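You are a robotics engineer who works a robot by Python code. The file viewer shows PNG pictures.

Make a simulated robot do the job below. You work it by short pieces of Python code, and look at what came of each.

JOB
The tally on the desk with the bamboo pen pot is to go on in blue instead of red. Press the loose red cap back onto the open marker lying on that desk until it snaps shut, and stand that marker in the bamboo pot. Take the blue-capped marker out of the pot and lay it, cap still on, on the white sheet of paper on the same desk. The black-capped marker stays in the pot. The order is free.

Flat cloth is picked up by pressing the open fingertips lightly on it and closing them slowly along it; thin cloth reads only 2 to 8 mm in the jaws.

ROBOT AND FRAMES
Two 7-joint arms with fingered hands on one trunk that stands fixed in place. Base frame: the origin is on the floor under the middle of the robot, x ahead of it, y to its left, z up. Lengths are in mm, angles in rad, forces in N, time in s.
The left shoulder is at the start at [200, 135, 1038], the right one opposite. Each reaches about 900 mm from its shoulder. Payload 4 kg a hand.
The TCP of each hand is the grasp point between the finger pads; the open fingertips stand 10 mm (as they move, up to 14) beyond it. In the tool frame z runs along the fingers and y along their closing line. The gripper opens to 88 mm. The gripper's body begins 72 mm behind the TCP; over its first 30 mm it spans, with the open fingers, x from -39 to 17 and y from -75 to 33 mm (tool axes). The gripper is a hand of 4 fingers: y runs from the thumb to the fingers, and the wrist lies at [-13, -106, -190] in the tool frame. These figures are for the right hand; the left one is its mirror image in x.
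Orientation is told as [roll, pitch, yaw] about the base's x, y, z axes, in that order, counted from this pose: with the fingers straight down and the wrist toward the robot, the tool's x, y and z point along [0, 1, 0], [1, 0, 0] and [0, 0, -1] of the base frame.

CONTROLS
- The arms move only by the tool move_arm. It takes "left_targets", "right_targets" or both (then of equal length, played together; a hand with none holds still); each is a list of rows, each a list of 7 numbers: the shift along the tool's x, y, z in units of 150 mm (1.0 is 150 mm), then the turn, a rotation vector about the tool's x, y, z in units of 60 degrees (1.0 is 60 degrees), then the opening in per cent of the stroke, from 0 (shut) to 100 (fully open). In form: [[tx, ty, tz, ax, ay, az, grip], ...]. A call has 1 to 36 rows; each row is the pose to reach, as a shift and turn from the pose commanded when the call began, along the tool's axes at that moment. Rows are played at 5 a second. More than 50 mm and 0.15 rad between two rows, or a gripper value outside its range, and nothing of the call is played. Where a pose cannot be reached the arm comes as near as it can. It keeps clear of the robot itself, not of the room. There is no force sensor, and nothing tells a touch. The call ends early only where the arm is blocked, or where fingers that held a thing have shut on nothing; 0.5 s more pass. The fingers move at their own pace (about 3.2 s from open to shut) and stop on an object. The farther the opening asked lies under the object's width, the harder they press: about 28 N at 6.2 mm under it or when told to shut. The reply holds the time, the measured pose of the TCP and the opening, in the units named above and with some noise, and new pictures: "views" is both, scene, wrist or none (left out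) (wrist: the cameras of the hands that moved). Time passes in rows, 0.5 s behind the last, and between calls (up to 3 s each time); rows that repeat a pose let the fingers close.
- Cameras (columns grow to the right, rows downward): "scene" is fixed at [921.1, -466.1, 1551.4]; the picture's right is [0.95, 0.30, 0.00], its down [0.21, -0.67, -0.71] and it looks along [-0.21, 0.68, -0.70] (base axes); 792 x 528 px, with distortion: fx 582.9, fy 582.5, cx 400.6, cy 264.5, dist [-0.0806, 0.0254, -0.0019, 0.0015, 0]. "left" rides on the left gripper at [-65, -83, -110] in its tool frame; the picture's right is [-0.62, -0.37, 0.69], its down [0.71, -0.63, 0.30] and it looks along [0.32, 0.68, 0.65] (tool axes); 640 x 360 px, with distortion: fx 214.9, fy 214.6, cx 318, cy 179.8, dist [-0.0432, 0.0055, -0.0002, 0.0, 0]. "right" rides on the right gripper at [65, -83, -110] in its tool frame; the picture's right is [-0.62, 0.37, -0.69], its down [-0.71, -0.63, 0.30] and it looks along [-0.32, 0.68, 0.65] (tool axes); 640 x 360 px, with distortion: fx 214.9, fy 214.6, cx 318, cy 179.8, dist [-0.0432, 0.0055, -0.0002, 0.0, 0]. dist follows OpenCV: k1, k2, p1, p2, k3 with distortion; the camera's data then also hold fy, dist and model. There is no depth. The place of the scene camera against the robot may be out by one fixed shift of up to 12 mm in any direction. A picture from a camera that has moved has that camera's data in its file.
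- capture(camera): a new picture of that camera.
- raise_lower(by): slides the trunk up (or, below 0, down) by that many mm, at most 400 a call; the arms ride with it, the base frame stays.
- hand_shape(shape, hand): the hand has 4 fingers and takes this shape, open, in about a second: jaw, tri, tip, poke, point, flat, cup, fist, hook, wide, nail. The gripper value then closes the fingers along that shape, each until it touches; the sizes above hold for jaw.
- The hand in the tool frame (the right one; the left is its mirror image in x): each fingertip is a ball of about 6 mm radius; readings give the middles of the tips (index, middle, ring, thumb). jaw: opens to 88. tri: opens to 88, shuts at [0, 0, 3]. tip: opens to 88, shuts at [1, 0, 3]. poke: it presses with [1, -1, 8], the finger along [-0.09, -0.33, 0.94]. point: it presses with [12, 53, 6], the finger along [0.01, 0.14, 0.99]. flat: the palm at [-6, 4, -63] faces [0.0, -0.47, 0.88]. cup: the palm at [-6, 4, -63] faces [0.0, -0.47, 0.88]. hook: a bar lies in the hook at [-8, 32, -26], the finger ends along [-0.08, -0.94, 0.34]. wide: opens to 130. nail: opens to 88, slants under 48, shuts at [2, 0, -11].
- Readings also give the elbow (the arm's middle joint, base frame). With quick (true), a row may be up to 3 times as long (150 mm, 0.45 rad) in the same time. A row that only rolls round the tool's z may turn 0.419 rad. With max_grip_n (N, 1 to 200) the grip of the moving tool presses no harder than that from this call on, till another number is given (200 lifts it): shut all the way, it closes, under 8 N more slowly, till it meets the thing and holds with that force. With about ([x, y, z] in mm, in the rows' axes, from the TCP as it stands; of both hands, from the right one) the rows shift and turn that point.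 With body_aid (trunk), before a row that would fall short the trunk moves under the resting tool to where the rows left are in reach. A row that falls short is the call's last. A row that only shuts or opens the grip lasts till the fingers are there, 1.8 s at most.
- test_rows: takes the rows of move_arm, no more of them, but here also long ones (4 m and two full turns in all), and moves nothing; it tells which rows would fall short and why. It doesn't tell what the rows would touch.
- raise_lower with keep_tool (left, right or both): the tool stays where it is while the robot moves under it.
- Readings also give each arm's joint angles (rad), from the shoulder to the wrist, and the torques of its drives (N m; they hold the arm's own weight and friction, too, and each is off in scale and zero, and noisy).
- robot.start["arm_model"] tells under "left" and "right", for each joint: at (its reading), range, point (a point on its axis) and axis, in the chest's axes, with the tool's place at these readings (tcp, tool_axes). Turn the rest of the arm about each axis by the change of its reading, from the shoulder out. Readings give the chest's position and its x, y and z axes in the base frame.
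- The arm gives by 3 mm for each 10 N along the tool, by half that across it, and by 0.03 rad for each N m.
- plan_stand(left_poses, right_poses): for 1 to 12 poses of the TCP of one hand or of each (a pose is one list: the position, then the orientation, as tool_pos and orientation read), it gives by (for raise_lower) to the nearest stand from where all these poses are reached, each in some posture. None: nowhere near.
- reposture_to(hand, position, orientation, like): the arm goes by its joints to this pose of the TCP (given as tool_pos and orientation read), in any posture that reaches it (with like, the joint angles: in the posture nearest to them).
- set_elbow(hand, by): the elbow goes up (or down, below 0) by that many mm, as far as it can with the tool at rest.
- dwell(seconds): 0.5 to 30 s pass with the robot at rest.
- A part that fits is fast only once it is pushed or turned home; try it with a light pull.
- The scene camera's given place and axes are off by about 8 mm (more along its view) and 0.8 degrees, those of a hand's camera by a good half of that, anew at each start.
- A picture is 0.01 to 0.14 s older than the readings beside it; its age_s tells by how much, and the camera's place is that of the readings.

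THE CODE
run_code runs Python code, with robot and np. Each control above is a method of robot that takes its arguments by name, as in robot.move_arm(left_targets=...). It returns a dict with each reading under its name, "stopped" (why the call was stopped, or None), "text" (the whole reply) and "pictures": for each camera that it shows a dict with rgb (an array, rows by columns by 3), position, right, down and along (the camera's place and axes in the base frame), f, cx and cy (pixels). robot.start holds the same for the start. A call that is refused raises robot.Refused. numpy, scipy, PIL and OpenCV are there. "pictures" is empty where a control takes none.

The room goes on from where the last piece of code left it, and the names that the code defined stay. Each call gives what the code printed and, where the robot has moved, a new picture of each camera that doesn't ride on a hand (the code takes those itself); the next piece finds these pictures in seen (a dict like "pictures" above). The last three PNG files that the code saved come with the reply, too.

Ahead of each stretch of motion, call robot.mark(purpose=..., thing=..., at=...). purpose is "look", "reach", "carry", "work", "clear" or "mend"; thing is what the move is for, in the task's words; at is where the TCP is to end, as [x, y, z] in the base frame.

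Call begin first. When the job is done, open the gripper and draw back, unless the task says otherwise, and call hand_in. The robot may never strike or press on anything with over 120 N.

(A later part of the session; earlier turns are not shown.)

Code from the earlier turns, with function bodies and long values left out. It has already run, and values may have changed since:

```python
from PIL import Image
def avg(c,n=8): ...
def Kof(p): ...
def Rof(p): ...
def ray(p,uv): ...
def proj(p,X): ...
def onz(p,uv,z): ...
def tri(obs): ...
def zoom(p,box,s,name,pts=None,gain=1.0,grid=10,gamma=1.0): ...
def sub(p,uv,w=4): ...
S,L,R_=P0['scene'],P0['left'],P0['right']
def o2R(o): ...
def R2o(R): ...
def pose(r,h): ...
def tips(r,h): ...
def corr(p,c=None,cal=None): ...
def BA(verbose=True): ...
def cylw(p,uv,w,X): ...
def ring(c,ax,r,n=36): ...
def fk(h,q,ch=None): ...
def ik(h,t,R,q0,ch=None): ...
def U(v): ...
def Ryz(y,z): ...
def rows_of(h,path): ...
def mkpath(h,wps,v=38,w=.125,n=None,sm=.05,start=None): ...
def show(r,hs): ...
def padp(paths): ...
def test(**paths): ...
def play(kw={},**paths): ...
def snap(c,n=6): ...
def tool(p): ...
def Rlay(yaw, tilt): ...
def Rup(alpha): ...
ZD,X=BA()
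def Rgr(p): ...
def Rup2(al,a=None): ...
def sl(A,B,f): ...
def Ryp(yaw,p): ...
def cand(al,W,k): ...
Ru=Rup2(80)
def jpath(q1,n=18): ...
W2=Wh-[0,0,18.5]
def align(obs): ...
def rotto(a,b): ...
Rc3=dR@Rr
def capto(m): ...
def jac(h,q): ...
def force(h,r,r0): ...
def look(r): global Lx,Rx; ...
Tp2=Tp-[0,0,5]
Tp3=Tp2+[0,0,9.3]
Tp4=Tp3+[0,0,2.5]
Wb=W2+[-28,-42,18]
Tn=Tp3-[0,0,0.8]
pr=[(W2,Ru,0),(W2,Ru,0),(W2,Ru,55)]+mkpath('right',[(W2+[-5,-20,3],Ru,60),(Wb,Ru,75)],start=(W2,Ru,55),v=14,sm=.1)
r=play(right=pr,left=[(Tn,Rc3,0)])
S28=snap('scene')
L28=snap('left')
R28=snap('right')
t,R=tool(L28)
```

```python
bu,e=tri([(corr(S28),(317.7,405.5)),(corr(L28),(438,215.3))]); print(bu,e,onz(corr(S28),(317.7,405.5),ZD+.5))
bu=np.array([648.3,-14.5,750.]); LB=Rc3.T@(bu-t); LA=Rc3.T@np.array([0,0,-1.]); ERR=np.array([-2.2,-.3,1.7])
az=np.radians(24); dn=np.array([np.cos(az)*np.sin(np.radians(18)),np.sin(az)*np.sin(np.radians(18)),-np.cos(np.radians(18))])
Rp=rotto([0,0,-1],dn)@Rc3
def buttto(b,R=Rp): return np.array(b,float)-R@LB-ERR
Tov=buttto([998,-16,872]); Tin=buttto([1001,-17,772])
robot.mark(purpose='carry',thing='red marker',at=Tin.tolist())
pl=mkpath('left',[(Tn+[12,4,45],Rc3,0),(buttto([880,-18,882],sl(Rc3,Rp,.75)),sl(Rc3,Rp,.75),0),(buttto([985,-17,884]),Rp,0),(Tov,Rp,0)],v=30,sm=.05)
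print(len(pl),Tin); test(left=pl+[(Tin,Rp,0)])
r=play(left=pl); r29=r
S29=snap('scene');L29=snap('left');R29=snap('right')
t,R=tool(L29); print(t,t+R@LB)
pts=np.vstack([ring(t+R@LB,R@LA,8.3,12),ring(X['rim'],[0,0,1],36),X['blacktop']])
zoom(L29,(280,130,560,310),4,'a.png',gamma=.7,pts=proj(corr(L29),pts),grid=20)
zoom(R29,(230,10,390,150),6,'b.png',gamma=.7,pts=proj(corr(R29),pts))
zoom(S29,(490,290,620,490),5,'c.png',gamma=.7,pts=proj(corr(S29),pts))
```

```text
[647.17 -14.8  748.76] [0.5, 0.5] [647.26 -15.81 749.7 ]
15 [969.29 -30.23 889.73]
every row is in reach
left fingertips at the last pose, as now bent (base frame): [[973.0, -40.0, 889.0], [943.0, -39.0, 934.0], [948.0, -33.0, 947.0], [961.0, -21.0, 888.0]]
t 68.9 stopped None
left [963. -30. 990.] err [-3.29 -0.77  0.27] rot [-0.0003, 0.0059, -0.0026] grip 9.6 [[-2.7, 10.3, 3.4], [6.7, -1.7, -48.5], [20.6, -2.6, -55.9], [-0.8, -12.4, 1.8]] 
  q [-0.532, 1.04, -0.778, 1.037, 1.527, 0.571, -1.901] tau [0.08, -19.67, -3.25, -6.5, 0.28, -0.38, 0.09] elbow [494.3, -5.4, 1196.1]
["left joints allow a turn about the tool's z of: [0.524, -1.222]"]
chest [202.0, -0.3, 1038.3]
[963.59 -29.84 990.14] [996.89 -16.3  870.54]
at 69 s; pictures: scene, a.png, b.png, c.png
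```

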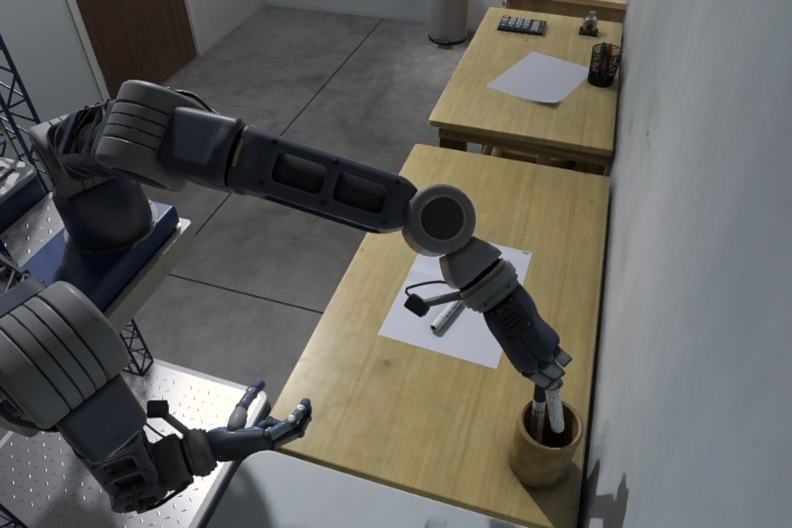

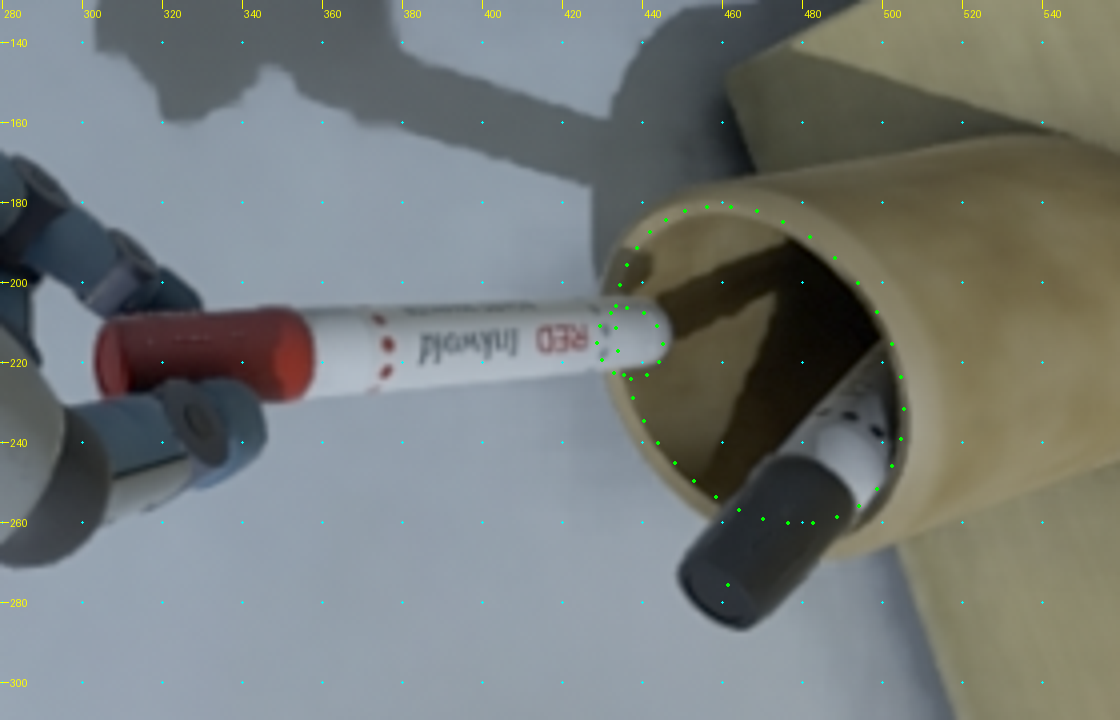

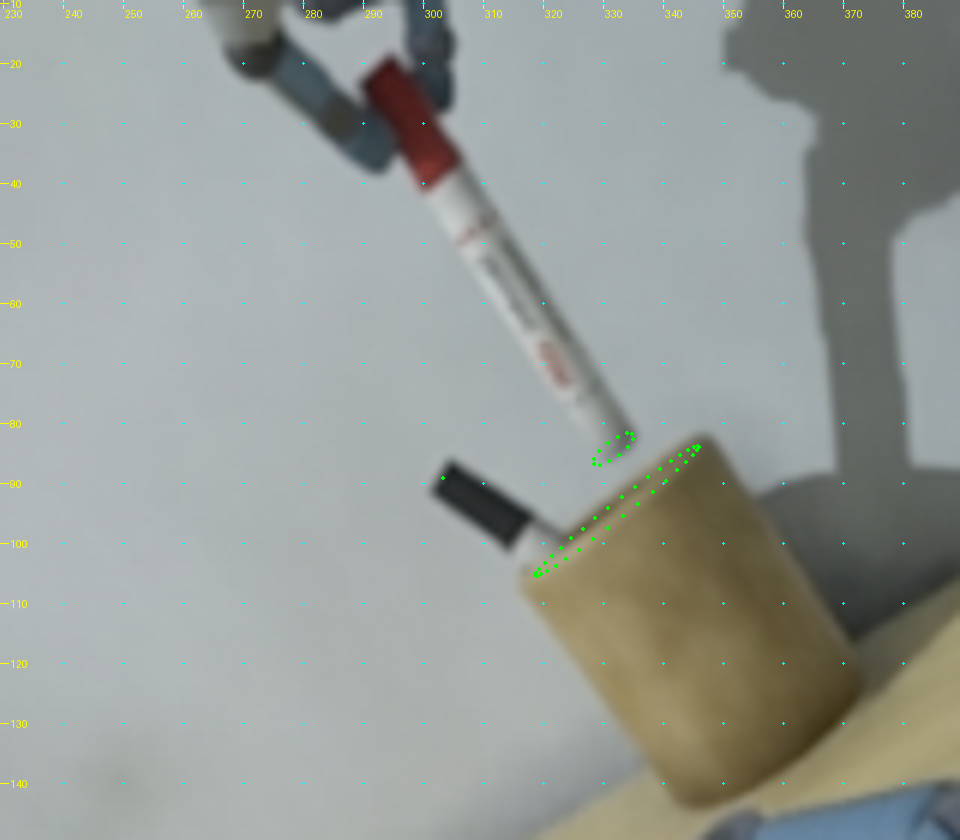

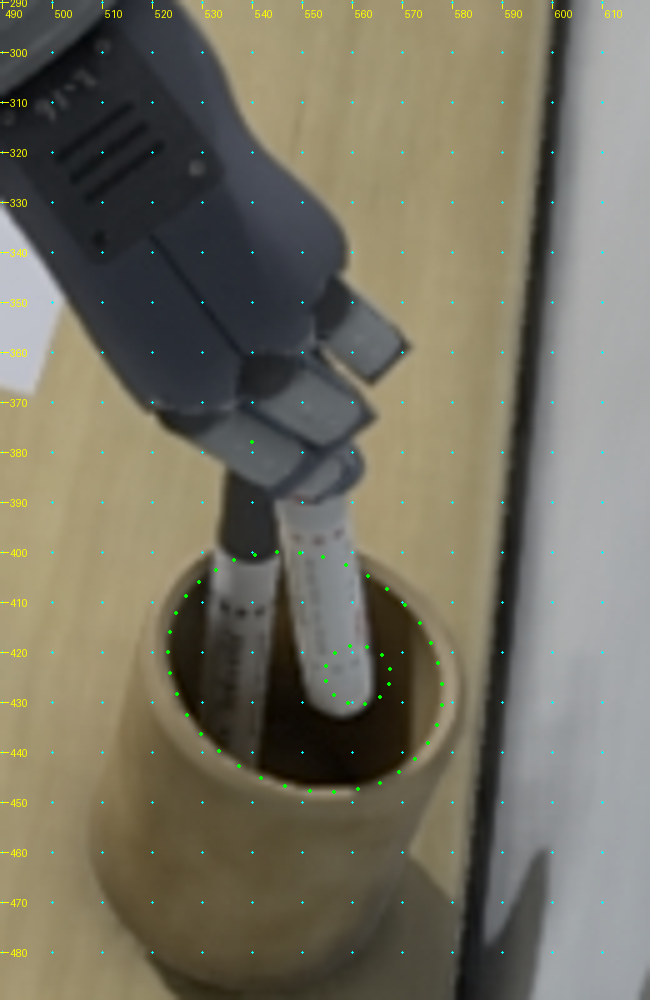

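```python
Tin2=Tin+[5,2,0.7]
r=play(left=mkpath('left',[(Tin2+[0,0,12],Rp,0)],v=20)+[(Tin2+[0,0,z],Rp,0) for z in (7,3,0)]); r30=r
S30=snap('scene');L30=snap('left');R30=snap('right')
t,R=tool(L30); print(t,t+R@LB)
zoom(L30,(280,130,480,330),5,'a.png',gamma=.7,grid=20)
zoom(R30,(270,40,390,150),8,'b.png',gamma=.7)
zoom(S30,(490,350,620,490),6,'c.png',gamma=.7)
```

```text
t 71.2 stopped None
left [971.6 -28.7 892.2] err [-2.69 -0.47  1.77] rot [-0.0003, 0.0059, -0.0026] grip 9.6 [[-2.7, 10.3, 3.4], [6.7, -1.7, -48.5], [20.6, -2.6, -55.9], [-0.8, -12.4, 1.8]] 
  q [-0.482, 1.171, -0.661, 1.038, 1.766, 0.471, -2.182] tau [0.35, -20.93, -3.0, -5.58, 0.35, -0.15, 0.0] elbow [513.7, -1.5, 1151.6]
["left joints allow a turn about the tool's z of: [0.524, -1.92]"]
chest [202.0, -0.3, 1037.9]
[971.68 -29.   891.56] [1004.9   -15.39  771.95]
at 71 s; pictures: scene, a.png, b.png, c.png
```

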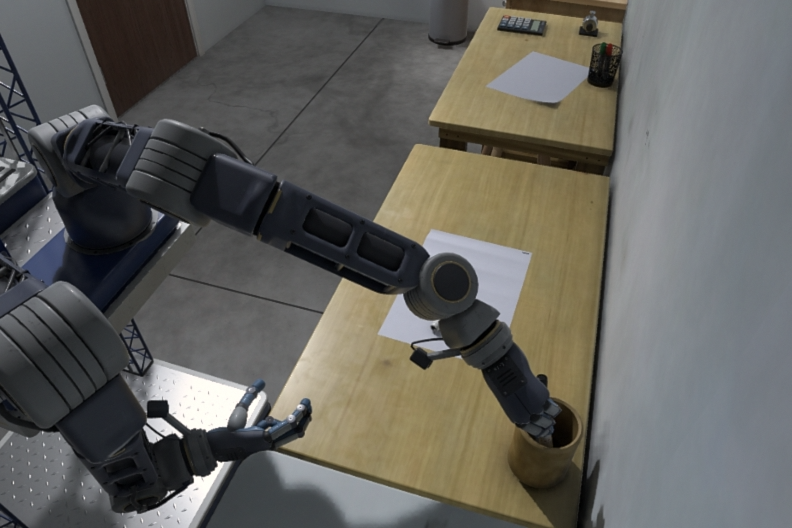

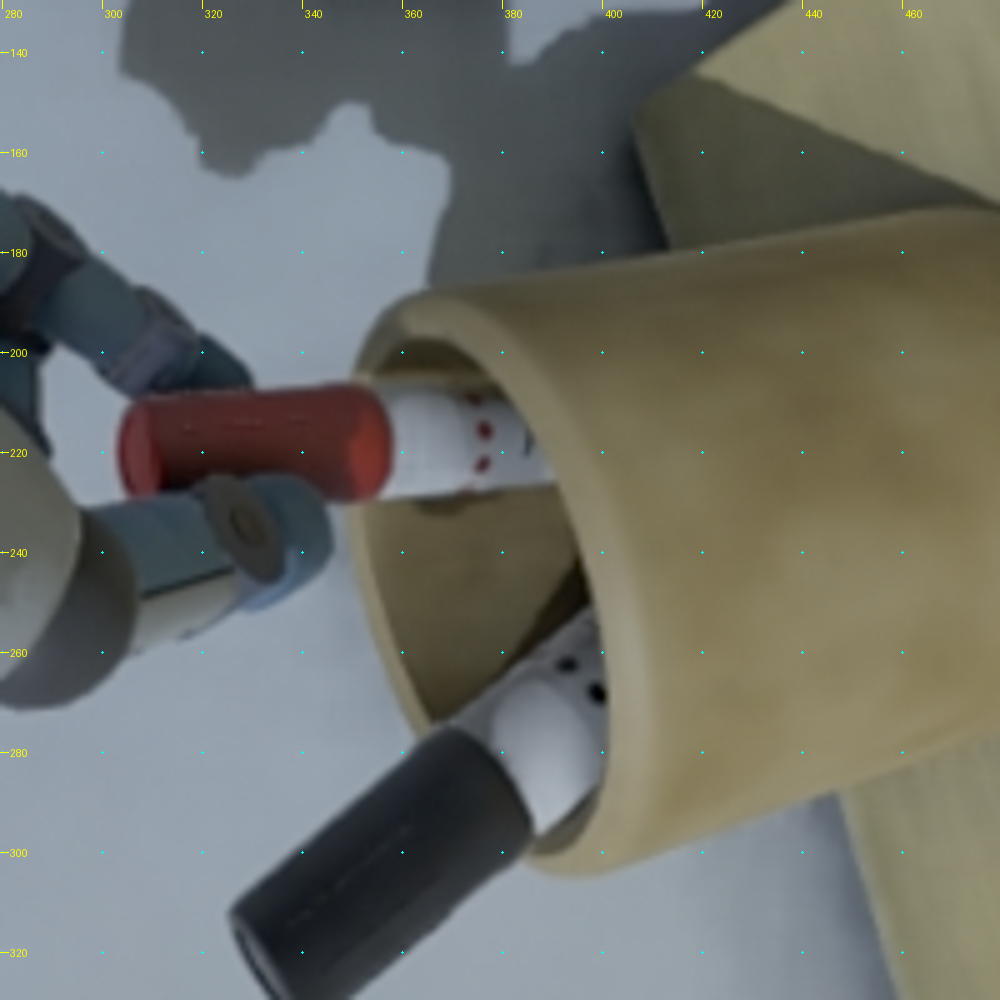

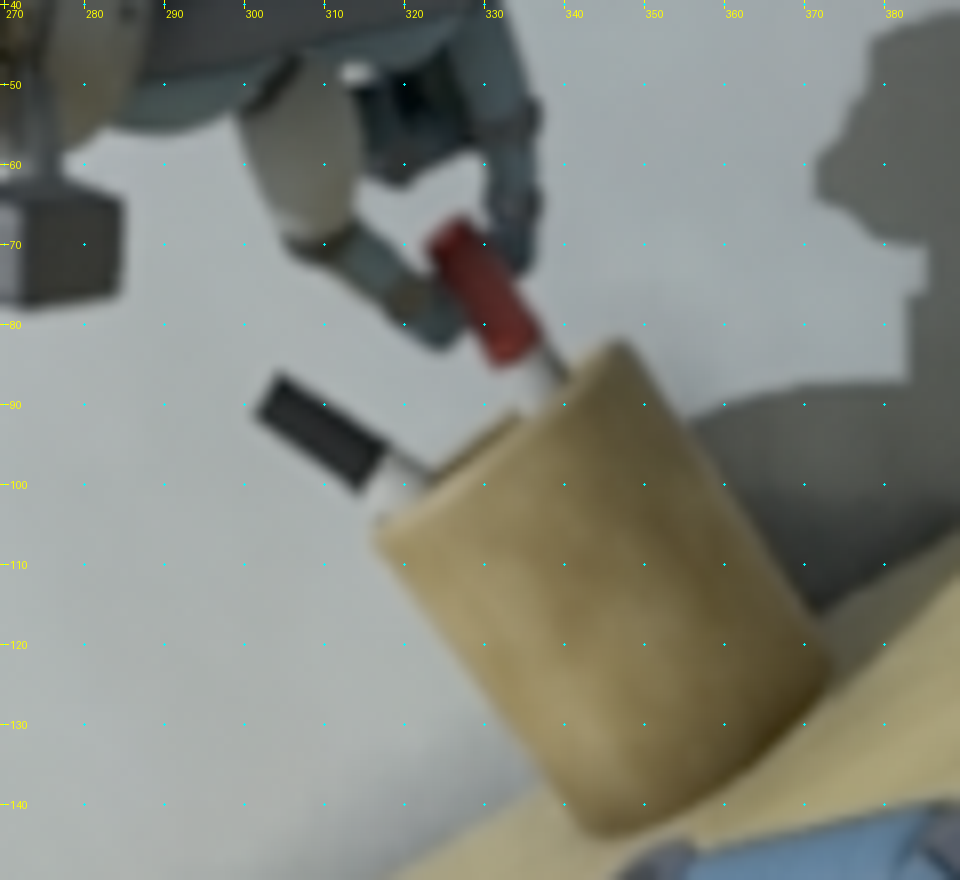

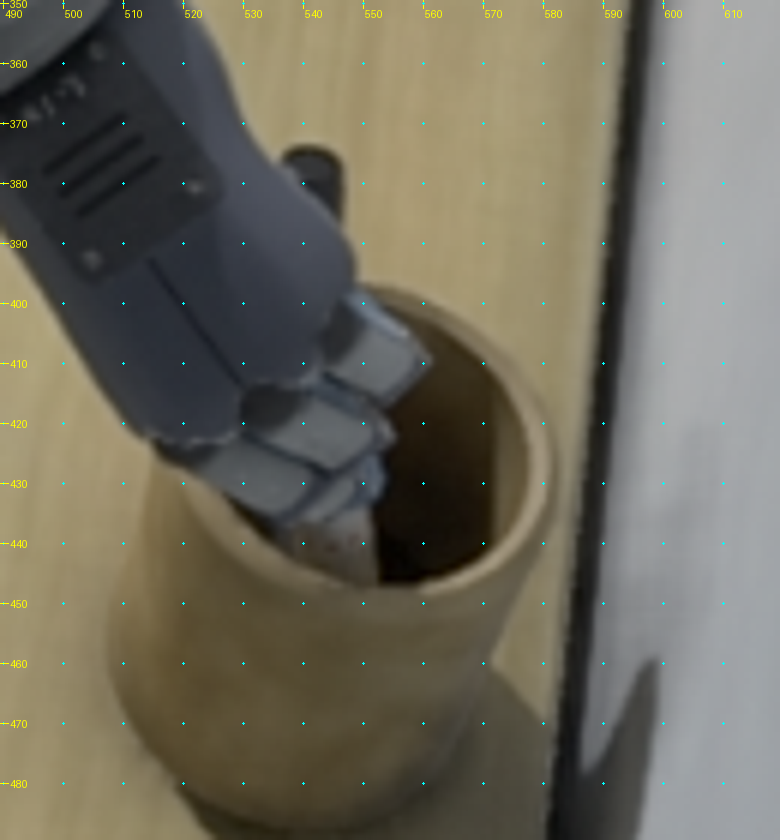

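```python
Tin3=Tin2+[-3,-2,-2.5]; Tout=np.array([860,10,1020.])
robot.mark(purpose='clear',thing='red marker',at=Tout.tolist())
pl=[(Tin3,Rp,0),(Tin3,Rp,45)]+mkpath('left',[(Tin3+[-10,-4,45],Rp,45),(Tout,Rp,90)],start=(Tin3,Rp,45),v=25,sm=.06)
test(left=pl); r=play(left=pl); r31=r
S31=snap('scene');L31=snap('left');R31=snap('right')
zoom(L31,(280,60,640,360),3,'a.png',gamma=.7,grid=0)
zoom(R31,(180,50,400,280),4,'b.png',gamma=.7,grid=0)
zoom(S31,(360,210,620,500),4,'c.png',gamma=.8,grid=0)
```

```text
every row is in reach
left fingertips at the last pose, as now bent (base frame): [[863.0, 1.0, 1019.0], [834.0, 1.0, 1064.0], [839.0, 7.0, 1077.0], [852.0, 19.0, 1018.0]]
t 74.9 stopped None
left [ 857.4    7.9 1020.8] err [-2.6 -2.1  0.8] rot [-0.0003, 0.0059, -0.0026] grip 79.6 [[-0.4, 44.3, 2.7], [7.4, -3.4, -39.5], [21.5, -5.8, -46.6], [-0.3, -45.7, 3.2]] 
  q [-0.677, 0.695, -0.778, 1.609, 1.758, 0.538, -2.384] tau [0.29, -15.86, -3.26, -5.83, 0.29, 0.02, 0.01] elbow [412.8, -1.5, 1295.5]
["left joints allow a turn about the tool's z of: [1.745, -1.222]"]
chest [202.7, 0.0, 1037.1]
at 75 s; pictures: scene, a.png, b.png, c.png
```

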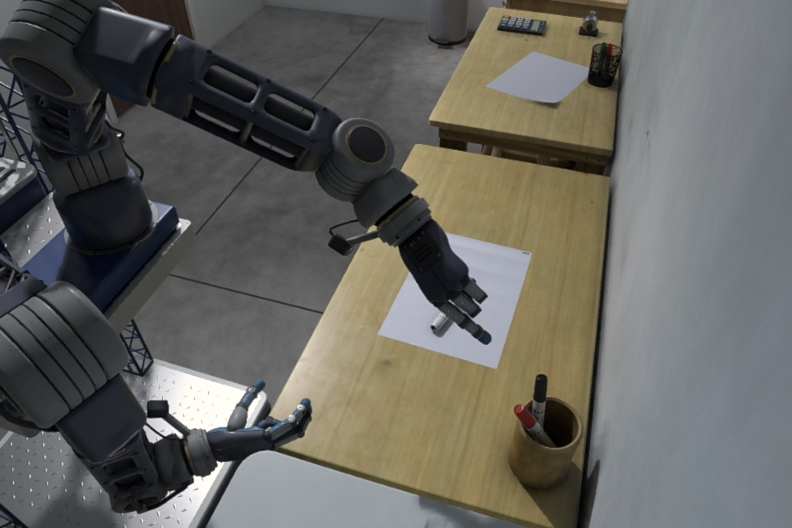

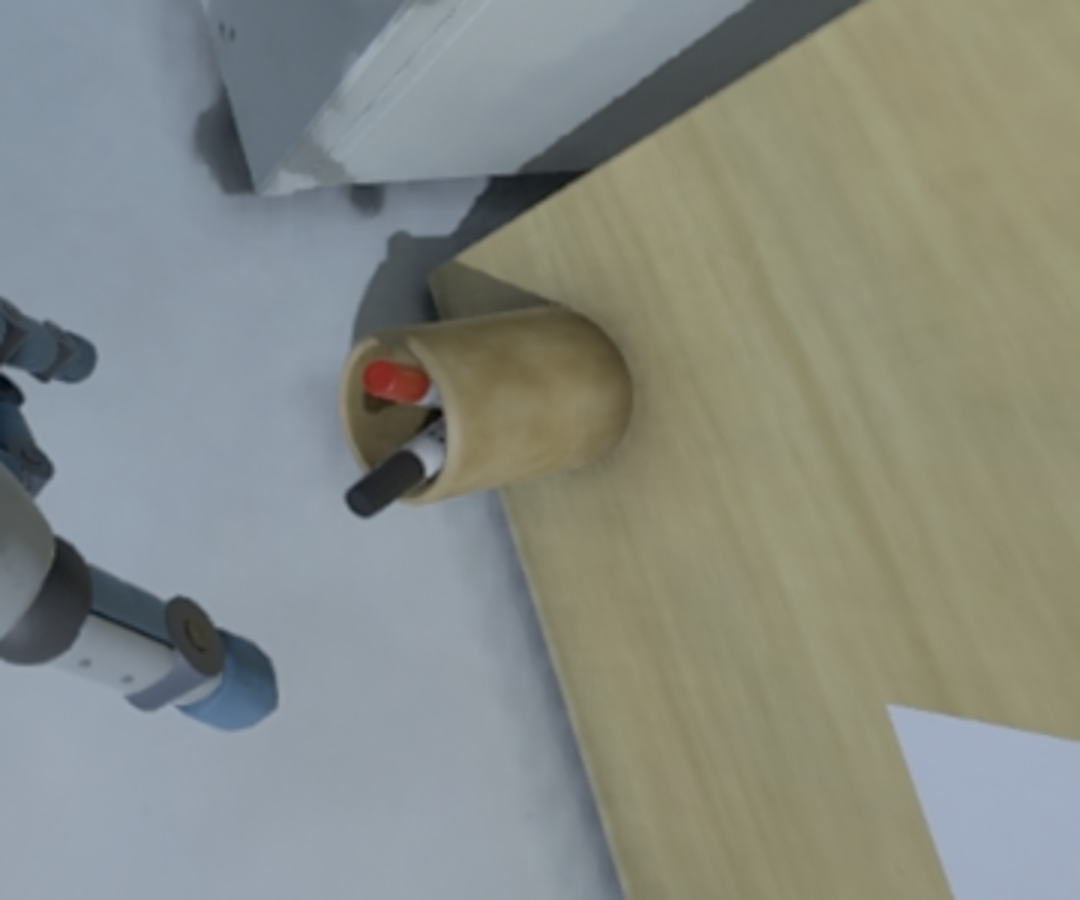

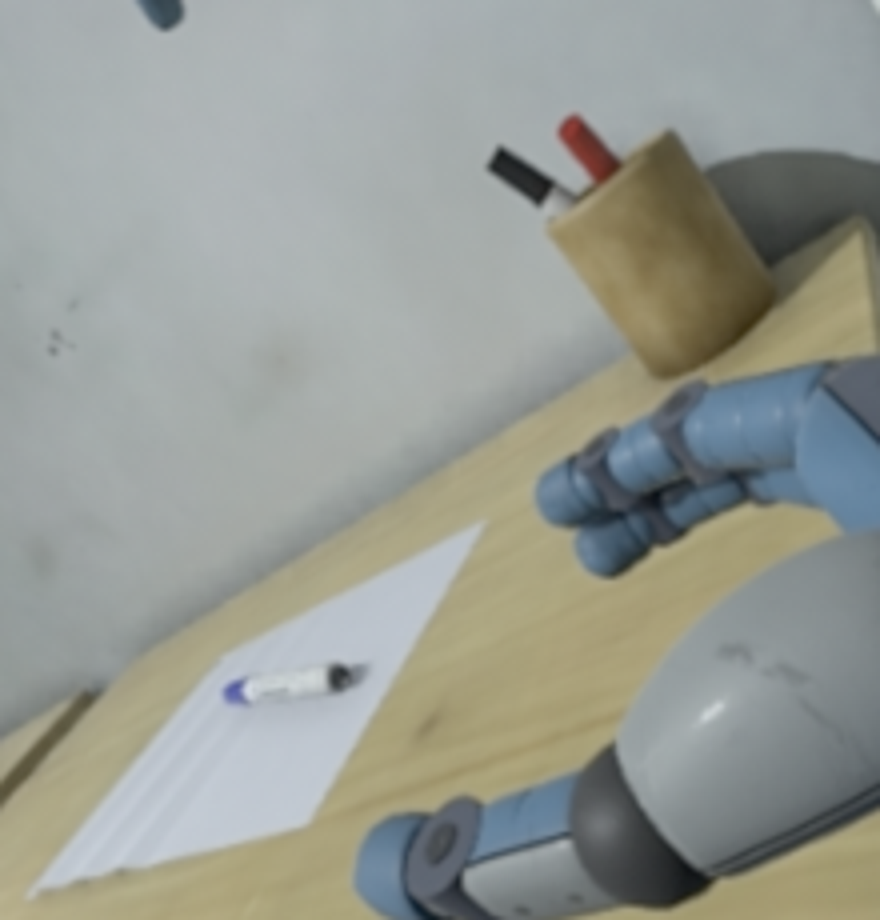

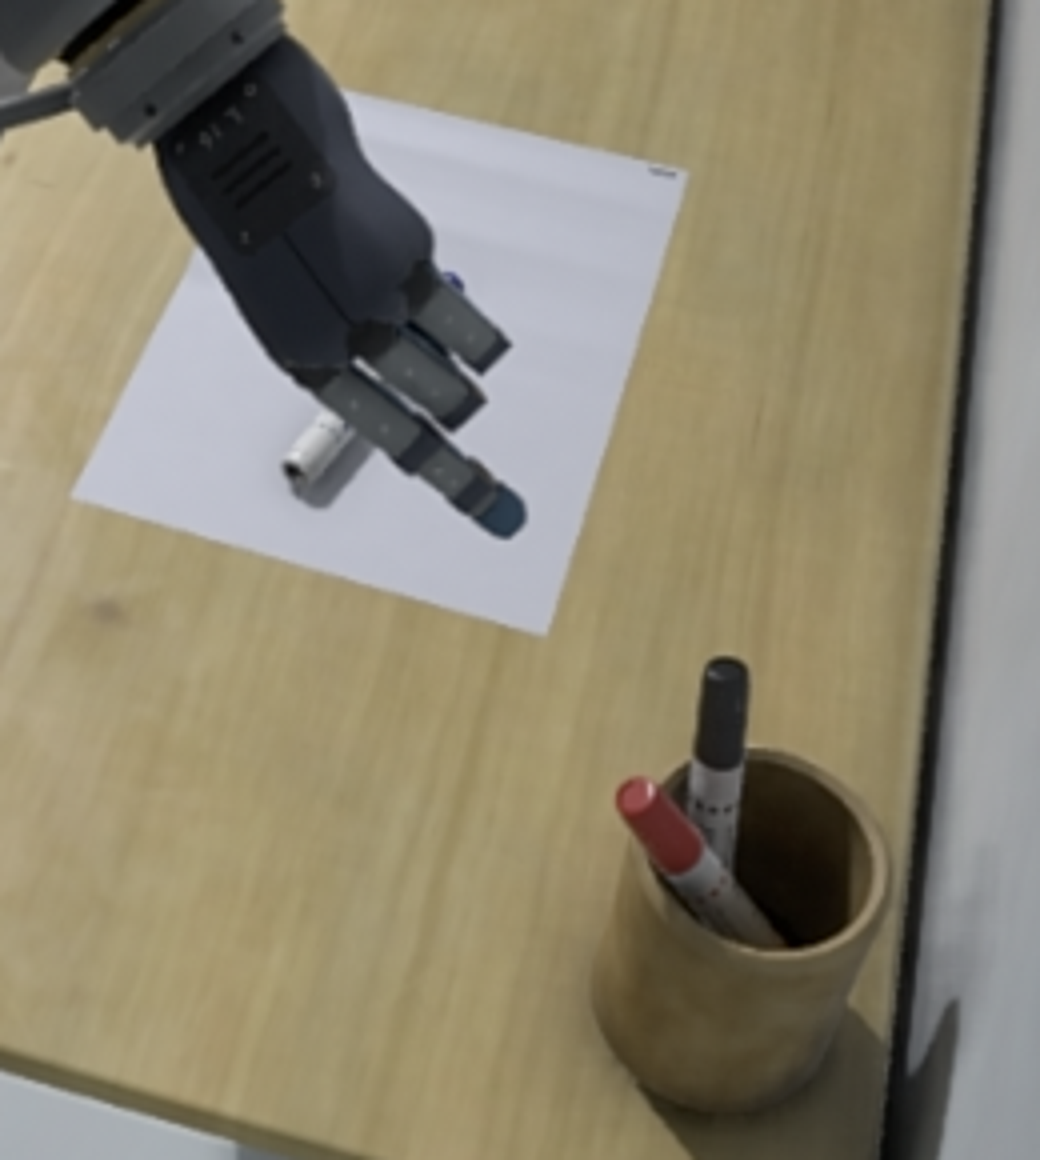

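```python
a,e1=tri([(corr(S31),(519,409)),(corr(R31),(322,81.5)),(corr(L31),(406.3,186))])
b,e2=tri([(corr(S31),(529.5,423.5)),(corr(R31),(330.5,92)),(corr(L31),(417,187.7))])
print(a,e1,b,e2,np.degrees(np.arccos(U(a-b)[2])))
S32=snap('scene'); print('change',np.abs(S32['rgb']-S31['rgb'])[210:500,360:620].max())
im=np.hstack([S['rgb'][360:500,495:605],S32['rgb'][360:500,495:605]]).astype(np.uint8)
Image.fromarray(im).resize((1320,840),Image.BICUBIC).save('a.png')
```

```text
[940.41 -19.51 887.53] [0.6, 0.7, 1.0] [957.73 -17.51 860.19] [2.2, 2.0, 1.2] 32.53518980090967
change 2.0
at 75 s; pictures: a.png
```

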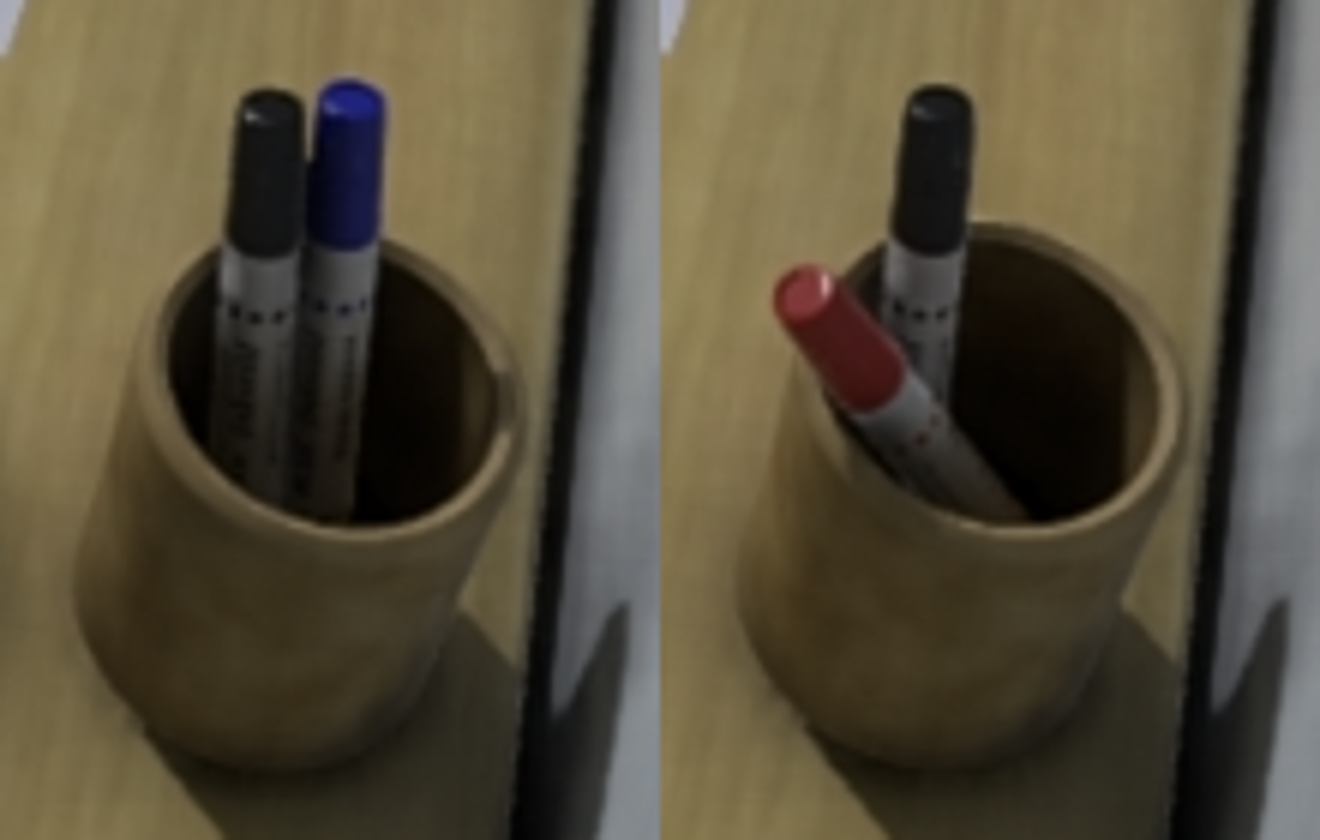

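Request:
hand_in()

```text
Handed in.
```

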